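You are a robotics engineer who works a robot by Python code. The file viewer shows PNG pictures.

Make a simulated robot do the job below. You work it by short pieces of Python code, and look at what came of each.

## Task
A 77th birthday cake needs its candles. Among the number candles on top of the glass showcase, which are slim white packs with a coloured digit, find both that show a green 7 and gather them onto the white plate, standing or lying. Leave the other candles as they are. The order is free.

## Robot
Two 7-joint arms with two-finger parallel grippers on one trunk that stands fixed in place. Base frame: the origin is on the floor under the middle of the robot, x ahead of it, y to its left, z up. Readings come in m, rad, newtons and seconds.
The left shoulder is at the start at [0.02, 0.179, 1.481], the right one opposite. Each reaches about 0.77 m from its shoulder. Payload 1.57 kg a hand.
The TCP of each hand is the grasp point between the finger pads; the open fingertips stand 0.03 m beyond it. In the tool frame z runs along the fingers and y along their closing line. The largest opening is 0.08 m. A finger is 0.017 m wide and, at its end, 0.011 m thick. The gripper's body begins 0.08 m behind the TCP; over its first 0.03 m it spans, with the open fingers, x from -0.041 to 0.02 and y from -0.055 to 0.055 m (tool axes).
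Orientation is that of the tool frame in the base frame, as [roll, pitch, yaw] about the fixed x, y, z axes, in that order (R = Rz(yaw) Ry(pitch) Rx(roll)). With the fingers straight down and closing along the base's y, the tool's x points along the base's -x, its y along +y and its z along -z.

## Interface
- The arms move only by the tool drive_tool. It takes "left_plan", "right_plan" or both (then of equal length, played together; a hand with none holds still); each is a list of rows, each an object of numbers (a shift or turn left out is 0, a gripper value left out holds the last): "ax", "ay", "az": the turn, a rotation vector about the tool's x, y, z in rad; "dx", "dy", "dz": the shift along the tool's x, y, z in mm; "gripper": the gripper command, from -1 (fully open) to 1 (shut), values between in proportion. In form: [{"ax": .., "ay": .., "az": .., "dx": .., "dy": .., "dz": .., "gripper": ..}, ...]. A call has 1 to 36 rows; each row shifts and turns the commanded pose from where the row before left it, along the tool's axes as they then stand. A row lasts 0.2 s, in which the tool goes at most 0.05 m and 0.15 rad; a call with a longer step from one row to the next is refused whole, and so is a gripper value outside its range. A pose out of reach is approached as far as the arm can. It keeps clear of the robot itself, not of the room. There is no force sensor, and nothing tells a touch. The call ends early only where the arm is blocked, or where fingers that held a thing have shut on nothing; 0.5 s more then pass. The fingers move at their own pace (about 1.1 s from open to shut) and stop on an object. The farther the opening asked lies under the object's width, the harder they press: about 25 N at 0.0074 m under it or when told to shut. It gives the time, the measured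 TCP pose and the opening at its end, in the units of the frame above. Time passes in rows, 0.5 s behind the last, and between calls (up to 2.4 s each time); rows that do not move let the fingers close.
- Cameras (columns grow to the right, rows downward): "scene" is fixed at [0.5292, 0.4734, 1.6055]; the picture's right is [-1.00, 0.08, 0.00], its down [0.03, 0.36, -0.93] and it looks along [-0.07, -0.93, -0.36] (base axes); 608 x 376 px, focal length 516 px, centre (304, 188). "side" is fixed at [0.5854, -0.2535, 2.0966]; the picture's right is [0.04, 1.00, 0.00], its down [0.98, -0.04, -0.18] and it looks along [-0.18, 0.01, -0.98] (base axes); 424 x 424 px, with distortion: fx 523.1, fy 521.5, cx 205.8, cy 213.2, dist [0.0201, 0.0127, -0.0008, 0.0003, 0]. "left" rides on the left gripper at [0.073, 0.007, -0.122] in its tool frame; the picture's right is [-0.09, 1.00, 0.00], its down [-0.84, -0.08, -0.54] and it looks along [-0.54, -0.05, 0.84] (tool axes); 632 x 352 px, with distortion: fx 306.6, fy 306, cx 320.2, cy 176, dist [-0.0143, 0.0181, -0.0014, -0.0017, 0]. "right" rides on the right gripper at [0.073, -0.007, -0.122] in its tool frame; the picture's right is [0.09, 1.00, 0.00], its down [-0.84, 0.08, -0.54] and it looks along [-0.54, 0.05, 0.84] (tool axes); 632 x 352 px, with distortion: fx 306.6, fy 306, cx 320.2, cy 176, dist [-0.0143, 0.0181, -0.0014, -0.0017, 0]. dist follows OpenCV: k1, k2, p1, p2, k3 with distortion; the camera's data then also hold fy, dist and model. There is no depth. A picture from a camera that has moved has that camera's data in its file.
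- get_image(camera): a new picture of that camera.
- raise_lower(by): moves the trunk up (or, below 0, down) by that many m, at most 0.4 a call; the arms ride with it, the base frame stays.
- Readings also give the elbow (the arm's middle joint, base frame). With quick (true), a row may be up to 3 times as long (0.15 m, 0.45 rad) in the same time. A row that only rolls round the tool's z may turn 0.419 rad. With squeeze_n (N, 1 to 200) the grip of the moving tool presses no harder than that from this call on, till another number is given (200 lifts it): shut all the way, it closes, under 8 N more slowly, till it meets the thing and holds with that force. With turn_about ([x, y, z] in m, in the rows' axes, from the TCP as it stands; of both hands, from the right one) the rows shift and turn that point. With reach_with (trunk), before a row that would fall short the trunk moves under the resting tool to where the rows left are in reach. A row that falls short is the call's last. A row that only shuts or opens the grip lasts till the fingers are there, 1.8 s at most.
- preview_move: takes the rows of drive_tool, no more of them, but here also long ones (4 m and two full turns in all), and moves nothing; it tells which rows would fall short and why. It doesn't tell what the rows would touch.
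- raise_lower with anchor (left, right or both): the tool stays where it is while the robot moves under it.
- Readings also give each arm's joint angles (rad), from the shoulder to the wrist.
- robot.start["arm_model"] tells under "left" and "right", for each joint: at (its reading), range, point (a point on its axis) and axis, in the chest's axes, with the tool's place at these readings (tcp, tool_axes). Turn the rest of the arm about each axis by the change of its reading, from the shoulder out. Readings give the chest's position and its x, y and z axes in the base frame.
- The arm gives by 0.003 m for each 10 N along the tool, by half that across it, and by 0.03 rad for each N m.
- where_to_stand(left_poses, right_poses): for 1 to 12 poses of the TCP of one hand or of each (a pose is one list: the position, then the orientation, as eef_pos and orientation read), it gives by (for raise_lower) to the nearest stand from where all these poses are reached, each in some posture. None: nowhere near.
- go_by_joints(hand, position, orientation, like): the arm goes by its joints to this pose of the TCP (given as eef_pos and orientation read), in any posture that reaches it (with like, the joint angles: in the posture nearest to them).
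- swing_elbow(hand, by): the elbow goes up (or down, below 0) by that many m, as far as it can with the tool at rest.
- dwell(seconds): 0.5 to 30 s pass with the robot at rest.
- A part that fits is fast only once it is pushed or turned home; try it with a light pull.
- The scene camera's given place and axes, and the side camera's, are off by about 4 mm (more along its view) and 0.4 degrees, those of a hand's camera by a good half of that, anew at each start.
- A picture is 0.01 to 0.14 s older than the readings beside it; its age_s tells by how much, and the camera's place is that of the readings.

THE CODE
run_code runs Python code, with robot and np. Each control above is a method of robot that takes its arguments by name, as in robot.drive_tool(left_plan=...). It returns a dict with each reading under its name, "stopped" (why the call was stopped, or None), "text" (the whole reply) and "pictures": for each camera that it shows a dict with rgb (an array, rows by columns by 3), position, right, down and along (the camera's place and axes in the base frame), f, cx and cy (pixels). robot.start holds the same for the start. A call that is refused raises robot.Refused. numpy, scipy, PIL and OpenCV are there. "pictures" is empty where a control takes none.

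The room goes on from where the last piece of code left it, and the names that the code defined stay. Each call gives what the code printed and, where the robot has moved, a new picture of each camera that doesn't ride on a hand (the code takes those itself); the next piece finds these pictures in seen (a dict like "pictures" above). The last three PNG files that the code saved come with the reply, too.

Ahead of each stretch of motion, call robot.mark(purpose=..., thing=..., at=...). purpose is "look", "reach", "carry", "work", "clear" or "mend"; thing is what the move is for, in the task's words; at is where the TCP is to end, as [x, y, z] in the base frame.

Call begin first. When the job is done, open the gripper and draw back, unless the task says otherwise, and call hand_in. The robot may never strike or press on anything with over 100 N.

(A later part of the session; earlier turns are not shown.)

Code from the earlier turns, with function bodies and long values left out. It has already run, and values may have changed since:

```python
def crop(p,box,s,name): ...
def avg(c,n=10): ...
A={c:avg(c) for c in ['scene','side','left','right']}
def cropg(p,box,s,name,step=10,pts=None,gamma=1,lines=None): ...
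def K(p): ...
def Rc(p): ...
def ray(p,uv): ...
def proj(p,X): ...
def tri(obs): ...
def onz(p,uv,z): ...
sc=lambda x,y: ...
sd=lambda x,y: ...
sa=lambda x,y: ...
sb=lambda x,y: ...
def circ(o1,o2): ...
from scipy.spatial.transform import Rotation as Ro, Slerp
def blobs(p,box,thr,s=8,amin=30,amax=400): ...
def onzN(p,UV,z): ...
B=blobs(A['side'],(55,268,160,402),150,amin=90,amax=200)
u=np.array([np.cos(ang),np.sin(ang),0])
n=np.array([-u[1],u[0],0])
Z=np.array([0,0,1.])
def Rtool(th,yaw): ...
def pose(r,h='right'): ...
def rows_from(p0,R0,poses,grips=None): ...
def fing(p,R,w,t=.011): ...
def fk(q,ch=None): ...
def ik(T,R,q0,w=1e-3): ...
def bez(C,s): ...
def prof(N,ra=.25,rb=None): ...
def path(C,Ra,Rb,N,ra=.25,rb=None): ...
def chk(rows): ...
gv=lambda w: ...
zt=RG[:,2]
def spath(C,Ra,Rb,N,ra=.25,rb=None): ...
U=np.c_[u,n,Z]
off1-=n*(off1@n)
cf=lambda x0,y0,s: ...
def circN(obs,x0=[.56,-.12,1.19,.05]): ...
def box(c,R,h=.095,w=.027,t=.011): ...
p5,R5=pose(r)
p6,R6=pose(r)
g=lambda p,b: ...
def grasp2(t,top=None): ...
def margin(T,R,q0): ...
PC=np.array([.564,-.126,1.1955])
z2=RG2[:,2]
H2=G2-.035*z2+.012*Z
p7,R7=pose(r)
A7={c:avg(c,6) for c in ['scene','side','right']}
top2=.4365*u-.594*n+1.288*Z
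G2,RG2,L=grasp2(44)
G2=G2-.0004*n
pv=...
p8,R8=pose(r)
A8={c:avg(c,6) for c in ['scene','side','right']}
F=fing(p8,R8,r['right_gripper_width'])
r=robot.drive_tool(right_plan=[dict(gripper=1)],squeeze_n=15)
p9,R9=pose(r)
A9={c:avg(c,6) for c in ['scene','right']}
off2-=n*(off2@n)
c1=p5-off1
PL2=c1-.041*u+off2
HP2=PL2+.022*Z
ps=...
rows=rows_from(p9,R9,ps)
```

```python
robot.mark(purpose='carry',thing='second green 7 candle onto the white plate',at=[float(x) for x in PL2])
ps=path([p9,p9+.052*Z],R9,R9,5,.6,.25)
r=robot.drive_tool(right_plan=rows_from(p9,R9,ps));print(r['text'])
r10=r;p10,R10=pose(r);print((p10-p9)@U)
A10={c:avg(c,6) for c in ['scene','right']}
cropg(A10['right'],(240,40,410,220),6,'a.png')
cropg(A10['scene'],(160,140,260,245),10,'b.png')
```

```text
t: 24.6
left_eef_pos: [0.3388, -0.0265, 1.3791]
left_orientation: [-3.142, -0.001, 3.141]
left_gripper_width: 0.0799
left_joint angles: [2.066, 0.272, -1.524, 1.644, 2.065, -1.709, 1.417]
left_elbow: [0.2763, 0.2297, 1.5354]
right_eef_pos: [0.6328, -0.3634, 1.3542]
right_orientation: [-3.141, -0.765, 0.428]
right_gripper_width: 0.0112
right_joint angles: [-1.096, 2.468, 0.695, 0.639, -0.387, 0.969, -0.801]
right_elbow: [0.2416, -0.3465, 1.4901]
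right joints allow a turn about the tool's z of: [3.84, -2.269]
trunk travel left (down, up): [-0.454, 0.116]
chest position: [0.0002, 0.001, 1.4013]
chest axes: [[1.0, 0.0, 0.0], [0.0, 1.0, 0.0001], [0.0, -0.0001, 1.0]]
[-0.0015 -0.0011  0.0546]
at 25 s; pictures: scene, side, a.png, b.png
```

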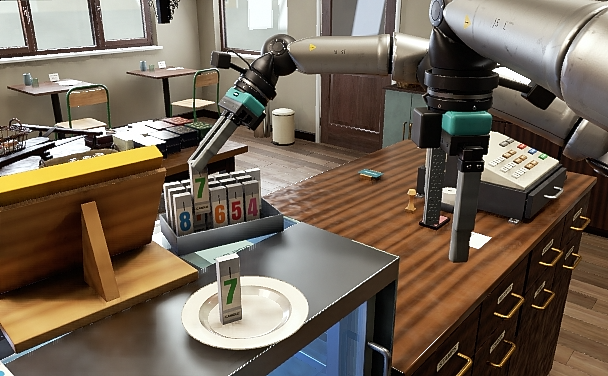

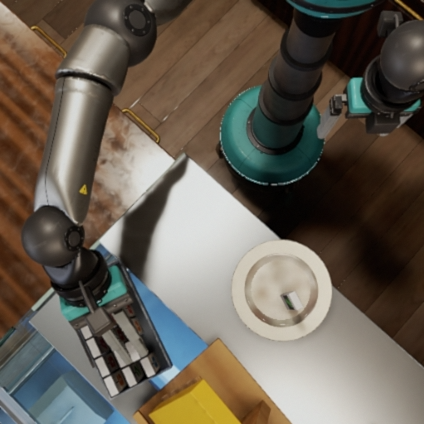

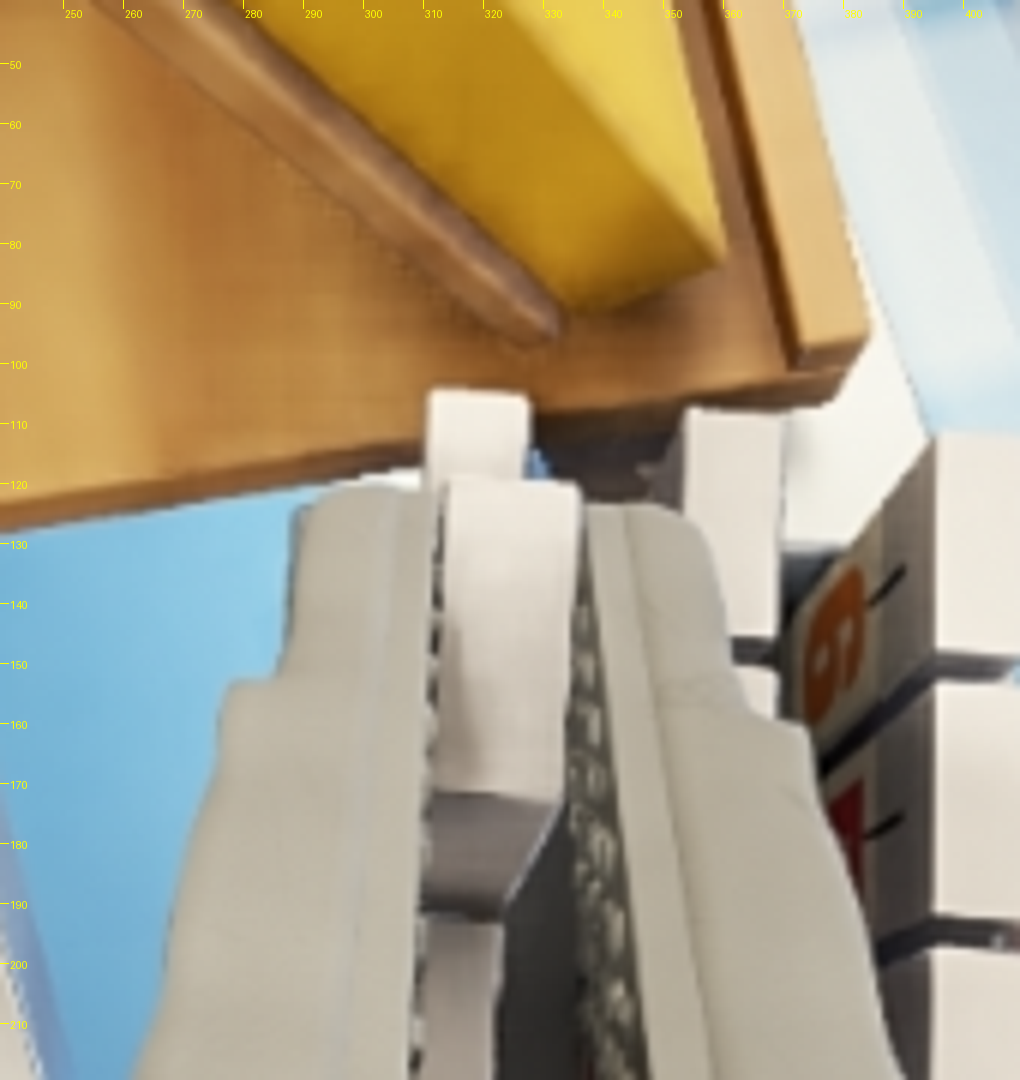

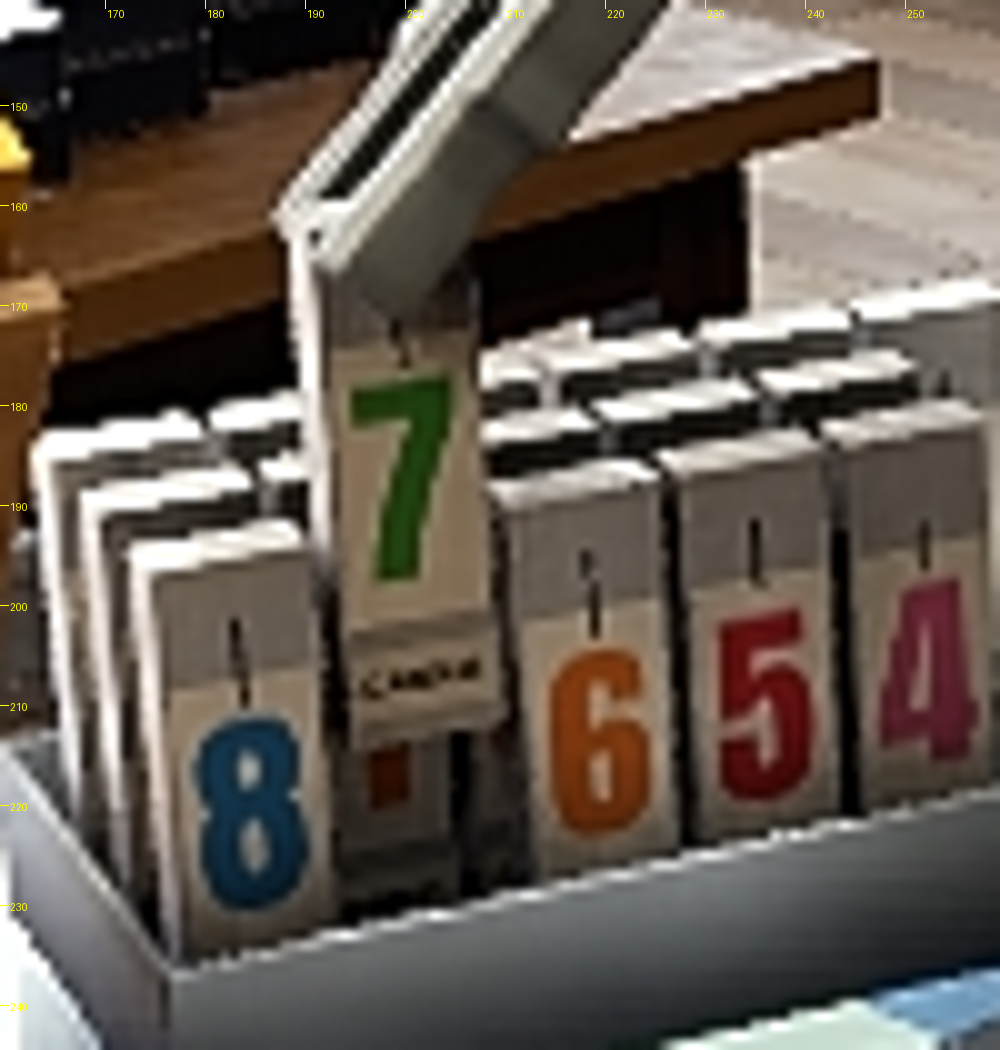

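```python
ps=spath([p10,p10+.008*n+.003*Z+.0015*u,p10+.03*n+.008*Z+.0015*u,p10+.07*n+.012*Z-.008*u,(p9+PL2)/2+.066*Z-.025*u+.02*n,PL2+.06*Z-.008*u,HP2-.002*u],R10,R10,15,.55,.35)
for T,_ in ps: print((T-p10)@U)
rows=rows_from(p10,R10,ps);chk(rows)
pv=robot.preview_move(right_plan=rows_from(p10,R10,ps+[(PL2,R10)]))['text'];print(pv);assert 'every row' in pv
r=robot.drive_tool(right_plan=rows);print(r['text'])
r11=r;p11,R11=pose(r);print((p11-PL2)@U, Ro.from_matrix(R11@R9.T).as_rotvec()@U)
A11={c:avg(c,6) for c in ['scene','side','right','left']}
cropg(A11['right'],(220,40,420,260),5,'a.png')
cropg(A11['scene'],(160,165,320,355),6,'b.png')
```

```text
[0.0004 0.0024 0.0008]
[0.001  0.0096 0.003 ]
[0.0009 0.0215 0.0057]
[-0.0011  0.0377  0.0084]
[-0.0049  0.0573  0.0104]
[-0.0097  0.0799  0.0115]
[-0.0139  0.1048  0.0117]
[-0.0159  0.1311  0.0113]
[-0.0153  0.1578  0.0105]
[-0.0129  0.1843  0.0089]
[-0.0092  0.2096  0.0048]
[-0.0049  0.2304 -0.0039]
[-0.001   0.2421 -0.0169]
[ 0.0012  0.2451 -0.0277]
[ 0.0018  0.2453 -0.0316]
15 rows, max step 26.7 0.0
every row is in reach
t: 28.0
left_eef_pos: [0.339, -0.0264, 1.379]
left_orientation: [-3.142, -0.001, 3.141]
left_gripper_width: 0.0799
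left_joint angles: [2.068, 0.272, -1.522, 1.642, 2.065, -1.709, 1.417]
left_elbow: [0.2718, 0.2296, 1.5385]
right_eef_pos: [0.5325, -0.14, 1.3212]
right_orientation: [-3.139, -0.765, 0.426]
right_gripper_width: 0.0112
right_joint angles: [-0.656, 2.538, 0.518, 1.827, -1.333, 0.37, 0.576]
right_elbow: [0.192, -0.3294, 1.5827]
right joints allow a turn about the tool's z of: [2.443, -3.491]
trunk travel left (down, up): [-0.454, 0.116]
chest position: [0.0004, 0.001, 1.4008]
chest axes: [[1.0, 0.0, -0.0001], [0.0, 1.0, 0.0001], [0.0001, -0.0001, 1.0]]
[-0.0012 -0.0004  0.0206] [ 0.0014 -0.     -0.0006]
at 28 s; pictures: scene, side, a.png, b.png
```

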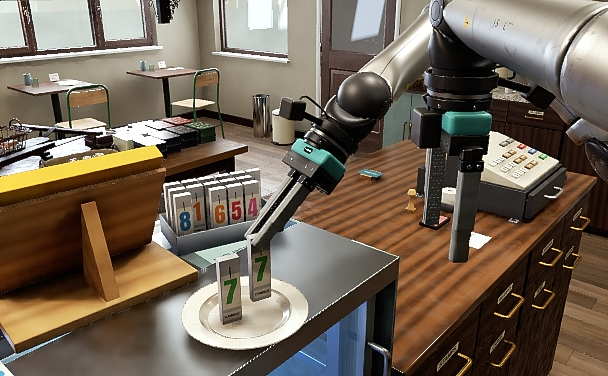

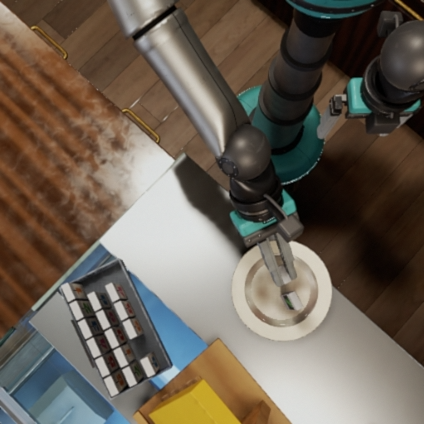

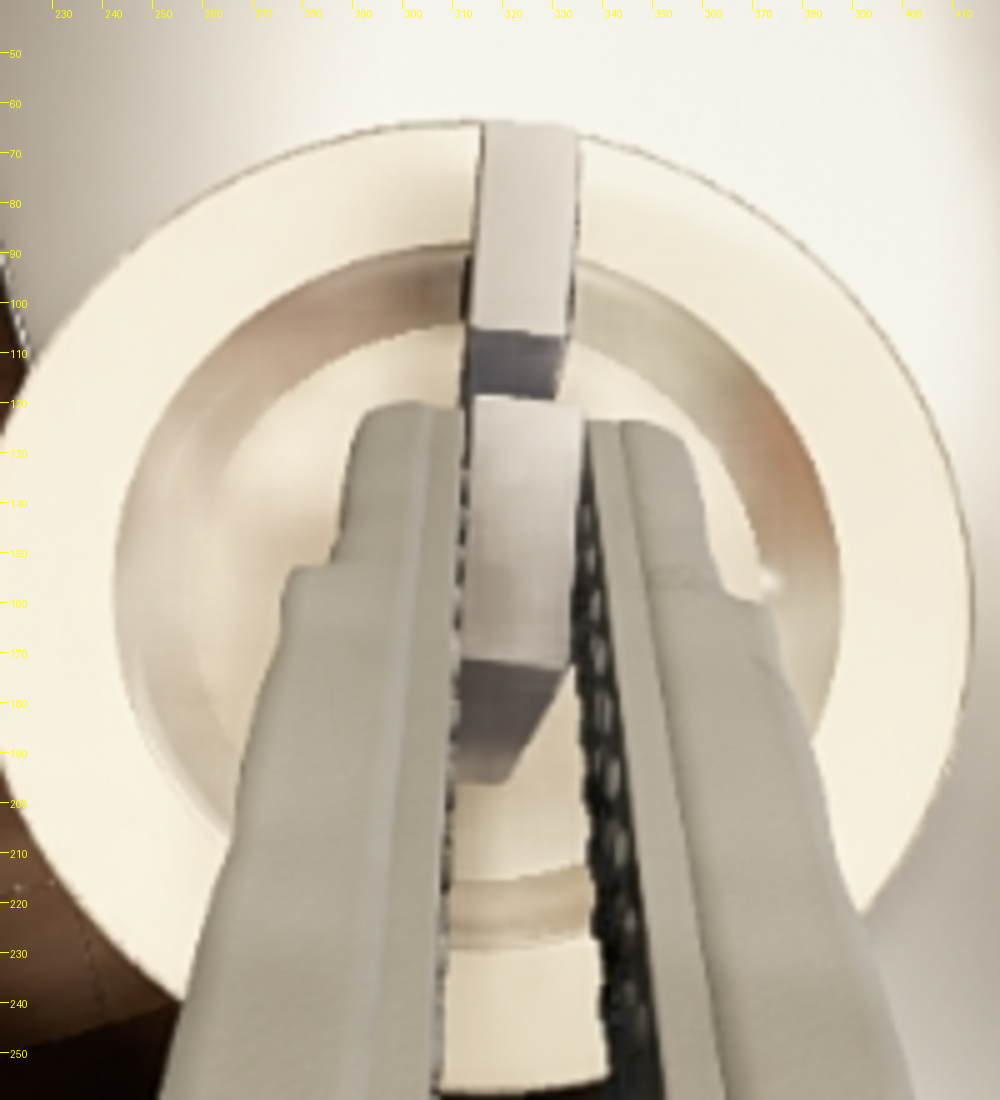

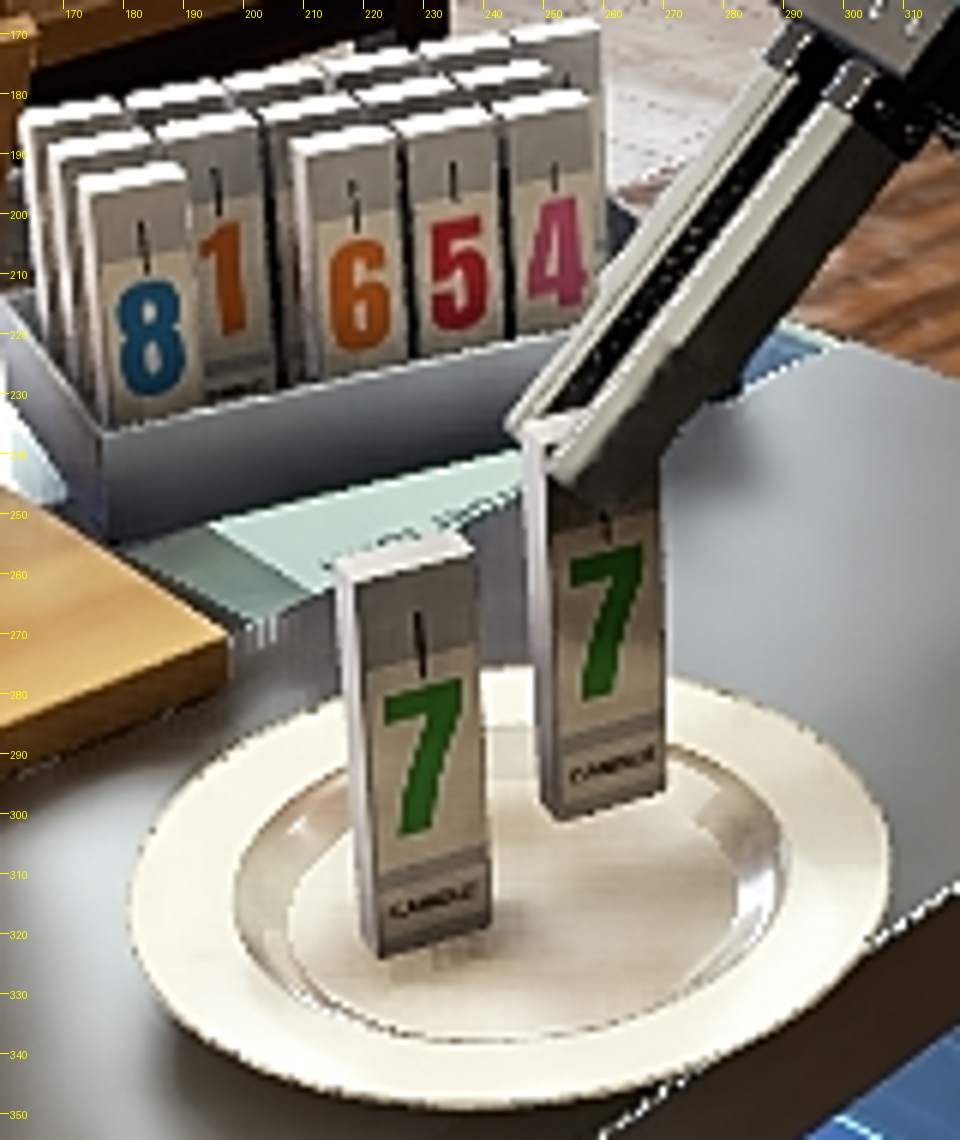

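```python
f6=cf(160,165,6);sp=A11['scene']
def onn(uv):
    d=ray(sp,uv);return sp['position']+d*((c1@n+.0055-sp['position']@n)/(d@n))
zs=[onn(f6(*q))[2] for q in [(380,959),(491,926),(559,821),(665,791)]];gap=np.mean(zs[2:])-np.mean(zs[:2]);print(zs,gap)
assert .018<gap<.023
PL2=p11-(.5*(gap+.0206))*Z+.001*u
ps=path([p11,PL2],R11,R11,5,.2,.7)
r=robot.drive_tool(right_plan=rows_from(p11,R11,ps));print(r['text']);print(PL2)
r12=r;p12,R12=pose(r)
A12={c:avg(c,6) for c in ['scene','right']}
cropg(A12['right'],(220,40,420,260),5,'a.png')
cropg(A12['scene'],(160,165,320,355),6,'b.png',lines=[proj(sp,np.array([onn(f6(380,959)),onn(f6(380,959))-.08*u]))])
```

```text
[np.float64(1.1910209305902781), np.float64(1.1905521015936118), np.float64(1.212513855130251), np.float64(1.2120303160410266)] 0.021485569493693957
t: 29.5
left_eef_pos: [0.3387, -0.0264, 1.3791]
left_orientation: [-3.142, -0.001, 3.141]
left_gripper_width: 0.0799
left_joint angles: [2.066, 0.272, -1.524, 1.644, 2.065, -1.709, 1.417]
left_elbow: [0.2728, 0.2322, 1.5376]
right_eef_pos: [0.534, -0.1395, 1.3012]
right_orientation: [-3.139, -0.765, 0.426]
right_gripper_width: 0.0112
right_joint angles: [-0.761, 2.466, 0.614, 1.838, -1.548, 0.422, 0.707]
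right_elbow: [0.2019, -0.3472, 1.5562]
right joints allow a turn about the tool's z of: [2.269, -3.665]
trunk travel left (down, up): [-0.454, 0.116]
chest position: [0.0001, 0.0011, 1.4013]
chest axes: [[1.0, 0.0, 0.0001], [0.0, 1.0, 0.0], [-0.0001, 0.0, 1.0]]
[ 0.5334 -0.1396  1.3002]
at 29 s; pictures: scene, side, a.png, b.png
```

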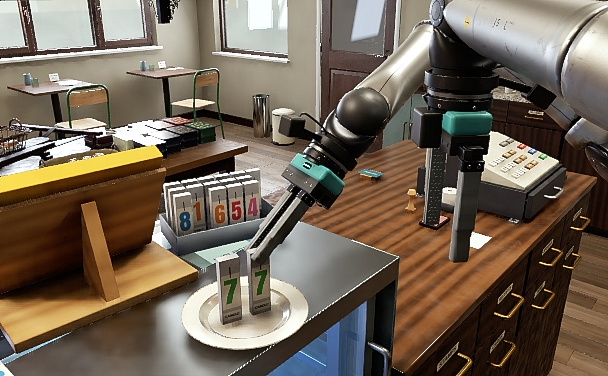

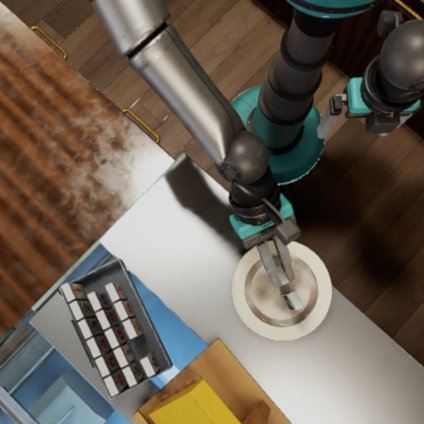

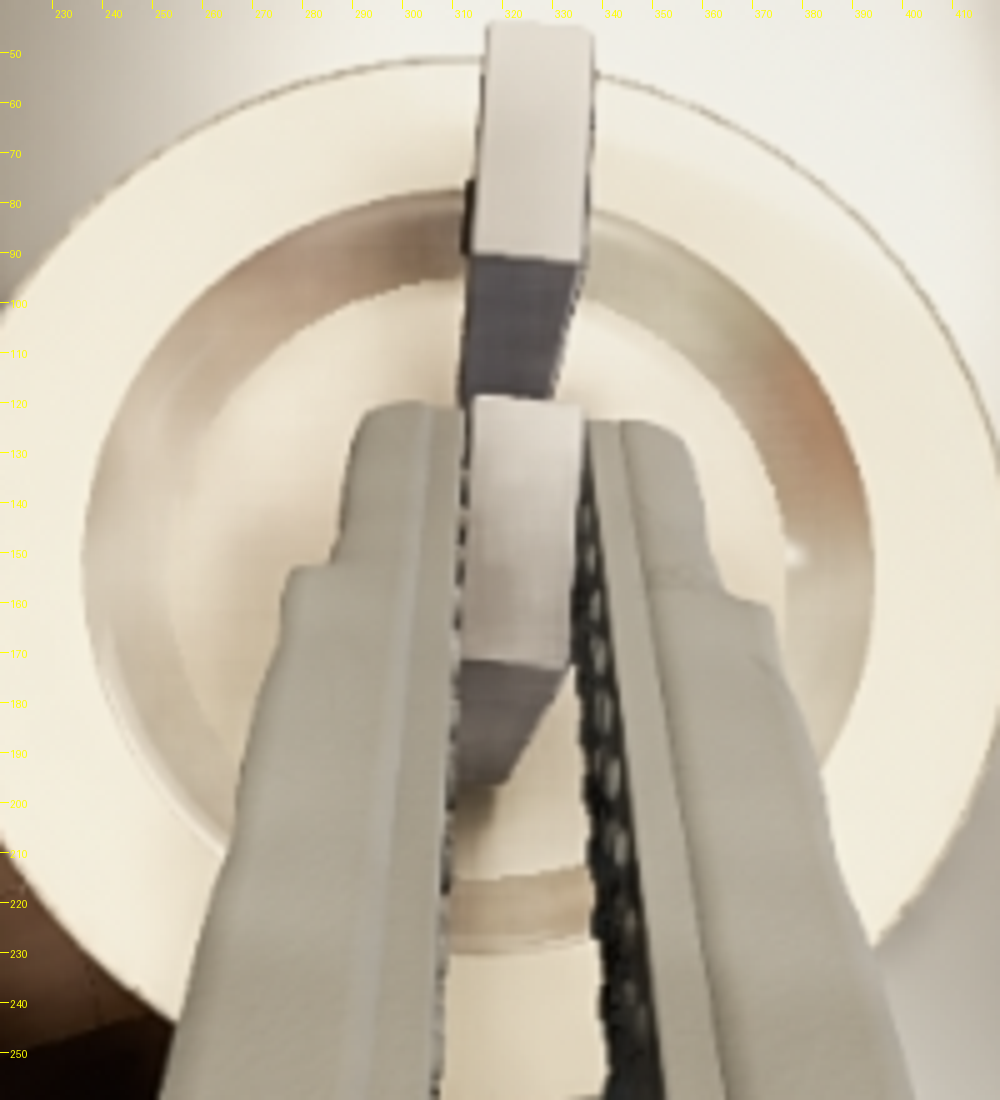

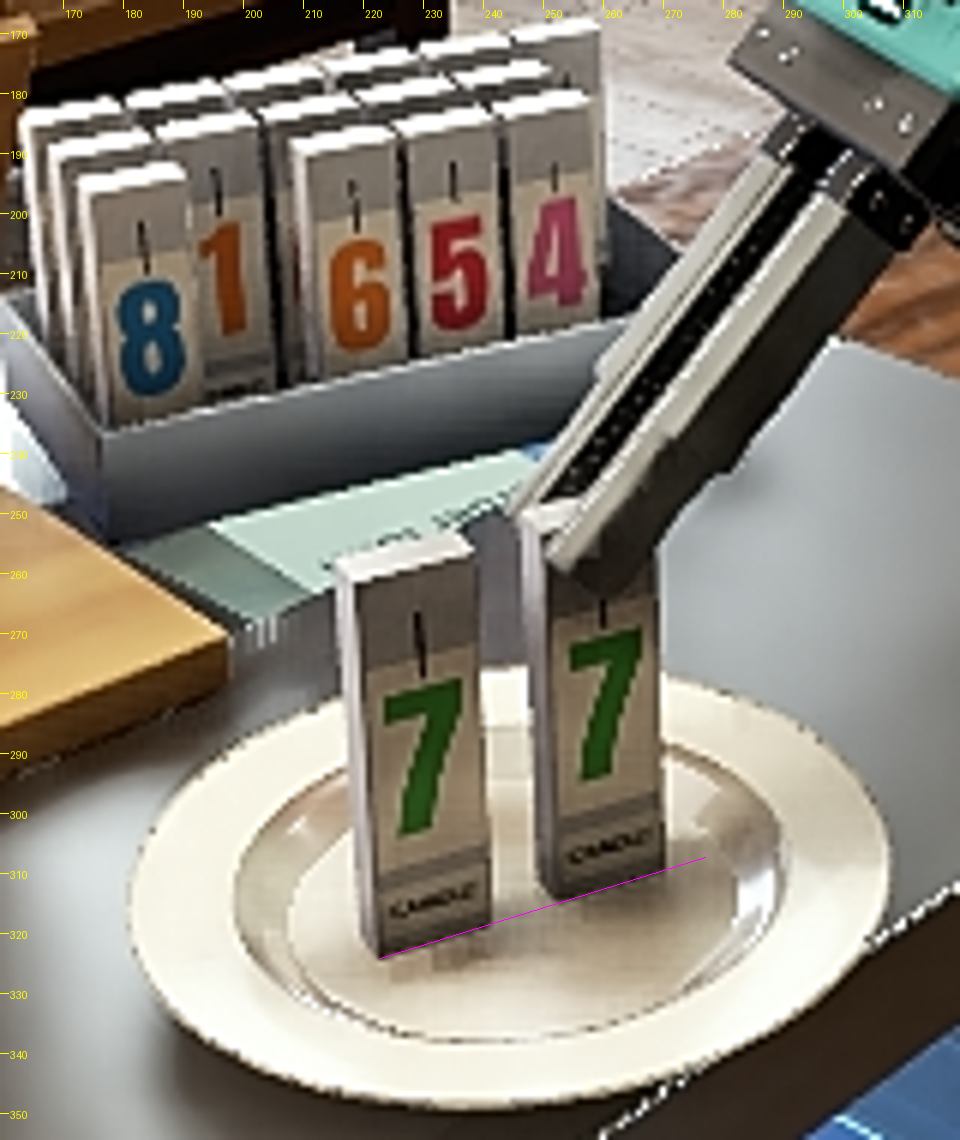

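```python
E=p12-.13*z2-.035*n+.01*Z
ps=path([p12,p12-.05*z2,p12-.09*z2,E],R12,R12,9,.45,.4)
rows=[dict(gripper=gv(.03))]+rows_from(p12,R12,ps,[None,-1]+[None]*7);chk(rows)
pv=robot.preview_move(right_plan=rows)['text'];print(pv);assert 'every row' in pv
robot.mark(purpose='clear',thing='both green 7 candles on the white plate',at=[float(x) for x in E])
r=robot.drive_tool(right_plan=rows);print(r['text'])
AF={c:avg(c,6) for c in ['scene','side']}
cropg(AF['scene'],(150,160,320,355),6,'a.png')
cropg(AF['side'],(45,230,345,410),5,'b.png',gamma=.7)
BF=blobs(AF['side'],(55,268,160,402),135,amin=90,amax=200)
c0=np.array([b.mean(0) for b in B])
print(len(BF),[round(float(np.linalg.norm(c0-b.mean(0),axis=1).min()*1.55),1) for b in BF])
```

```text
Traceback (most recent call last):
  File "code24", line 4, in <module>
    rows=[dict(gripper=gv(.03))]+rows_from(p12,R12,ps,[None,-1]+[None]*7);chk(rows)
                                                                          ~~~^^^^^^
  File "code7", line 18, in chk
    def chk(rows): print(len(rows),'rows, max step',max(np.linalg.norm([r['dx'],r['dy'],r['dz']]) for r in rows).round(1),max(np.linalg.norm([r['ax'],r['ay'],r['az']]) for r in rows).round(3))
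                                                    ~~~^^^^^^^^^^^^^^^^^^^^^^^^^^^^^^^^^^^^^^^^^^^^^^^^^^^^^^^^^
  File "code7", line 18, in <genexpr>
    def chk(rows): print(len(rows),'rows, max step',max(np.linalg.norm([r['dx'],r['dy'],r['dz']]) for r in rows).round(1),max(np.linalg.norm([r['ax'],r['ay'],r['az']]) for r in rows).round(3))
                                                                        ~^^^^^^
KeyError: 'dx'
at 29 s; pictures: none, as the robot has not moved
```

```python
chk(rows[1:])
pv=robot.preview_move(right_plan=rows)['text'];print(pv);assert 'every row' in pv
robot.mark(purpose='clear',thing='both green 7 candles on the white plate',at=[float(x) for x in E])
r=robot.drive_tool(right_plan=rows);print(r['text'])
AF={c:avg(c,6) for c in ['scene','side']}
cropg(AF['scene'],(150,160,320,355),6,'a.png')
cropg(AF['side'],(45,230,345,410),5,'b.png',gamma=.7)
BF=blobs(AF['side'],(55,268,160,402),135,amin=90,amax=200)
c0=np.array([b.mean(0) for b in B])
print(len(BF),[round(float(np.linalg.norm(c0-b.mean(0),axis=1).min()*1.55),1) for b in BF])
```

```text
9 rows, max step 23.3 0.0
every row is in reach
t: 32.0
left_eef_pos: [0.3389, -0.0264, 1.379]
left_orientation: [-3.142, -0.001, 3.141]
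left_gripper_width: 0.0799
left_joint angles: [2.066, 0.274, -1.524, 1.644, 2.065, -1.707, 1.417]
left_elbow: [0.2728, 0.2322, 1.5376]
right_eef_pos: [0.4664, -0.2097, 1.403]
right_orientation: [-3.14, -0.767, 0.425]
right_gripper_width: 0.0797
right_joint angles: [-0.449, 2.1, 0.721, 1.953, -1.292, 0.838, 0.346]
right_elbow: [0.1069, -0.4205, 1.5409]
right joints allow a turn about the tool's z of: [3.142, -3.316]
trunk travel left (down, up): [-0.454, 0.116]
chest position: [0.0003, 0.001, 1.4013]
chest axes: [[1.0, 0.0, 0.0], [0.0, 1.0, 0.0001], [0.0, -0.0001, 1.0]]
15 [0.2, 0.2, 0.2, 0.1, 0.0, 0.0, 0.0, 0.1, 0.0, 0.0, 0.1, 0.0, 0.2, 0.1, 0.1]
at 32 s; pictures: scene, side, a.png, b.png
```

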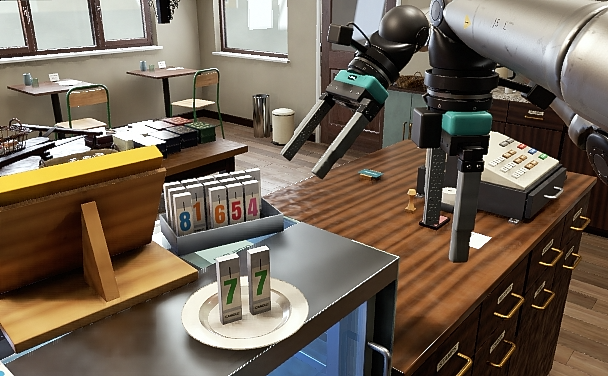

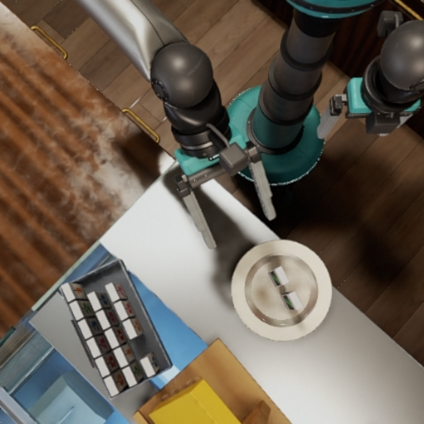

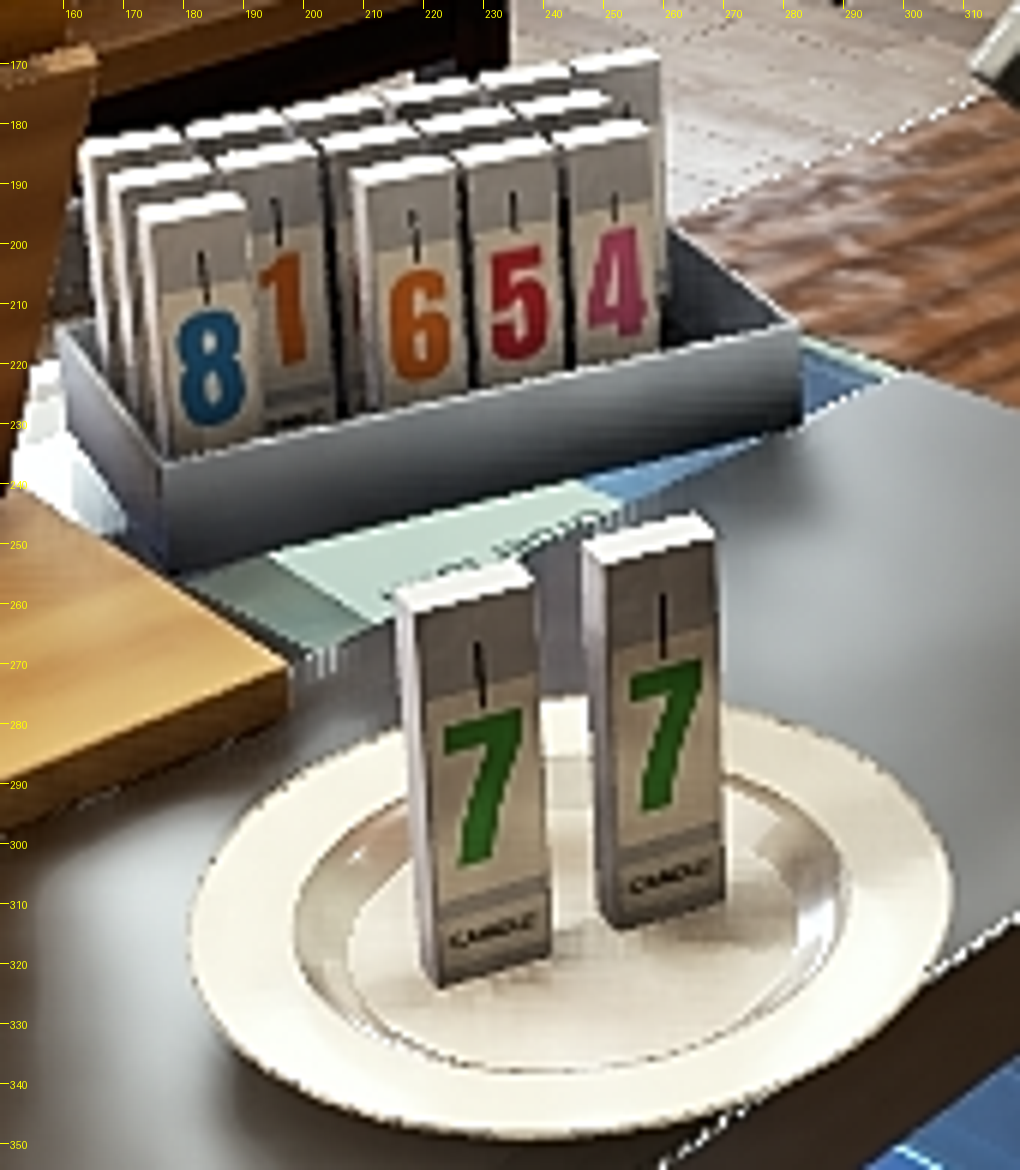

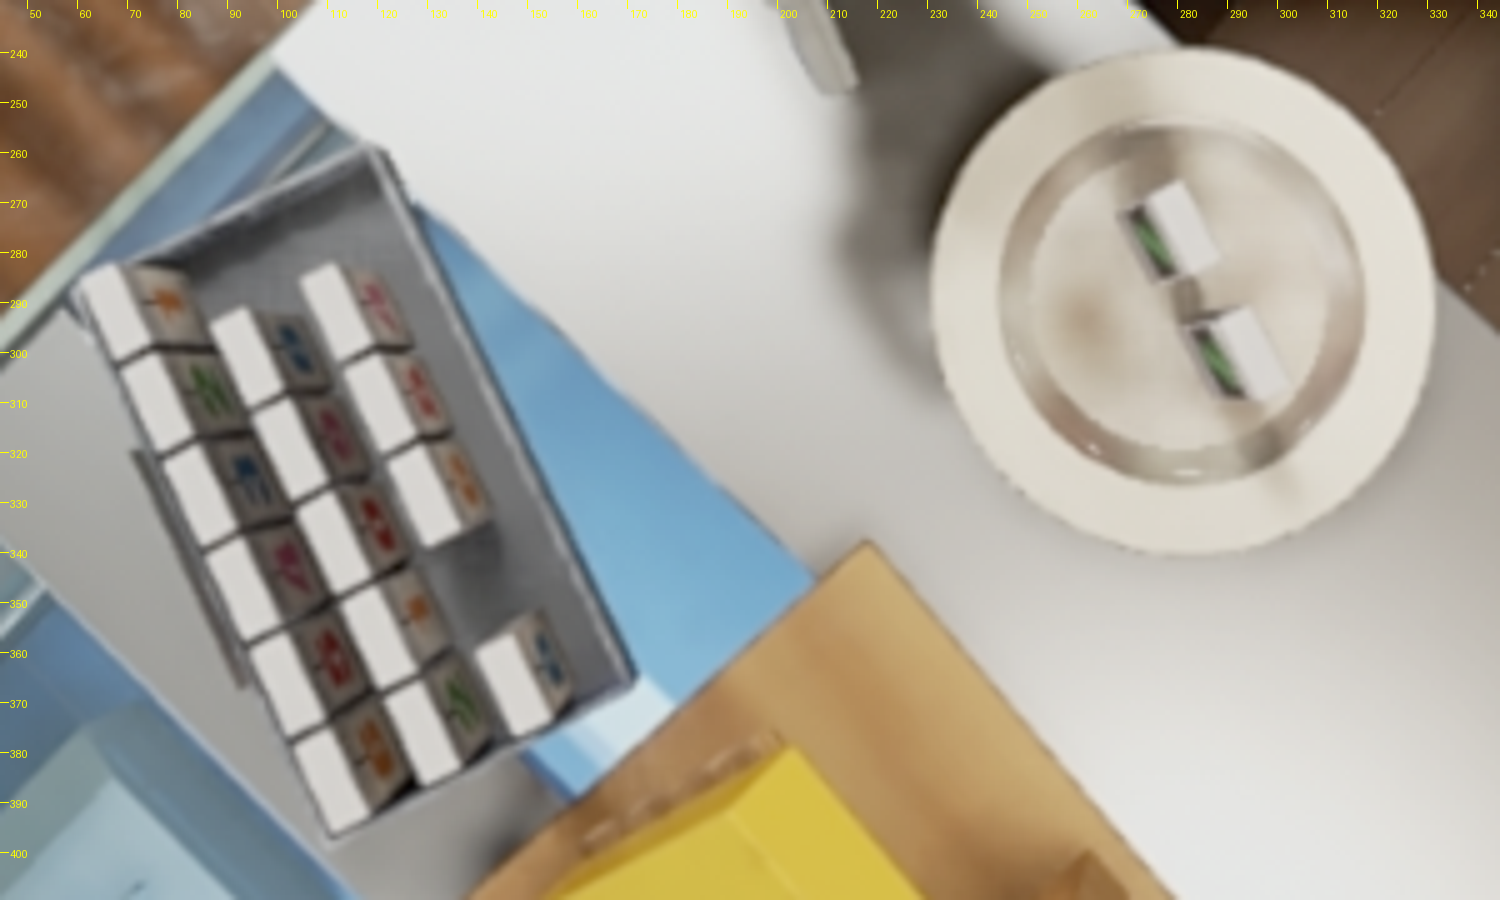

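Request:
hand_in()

```text
Handed in.
```

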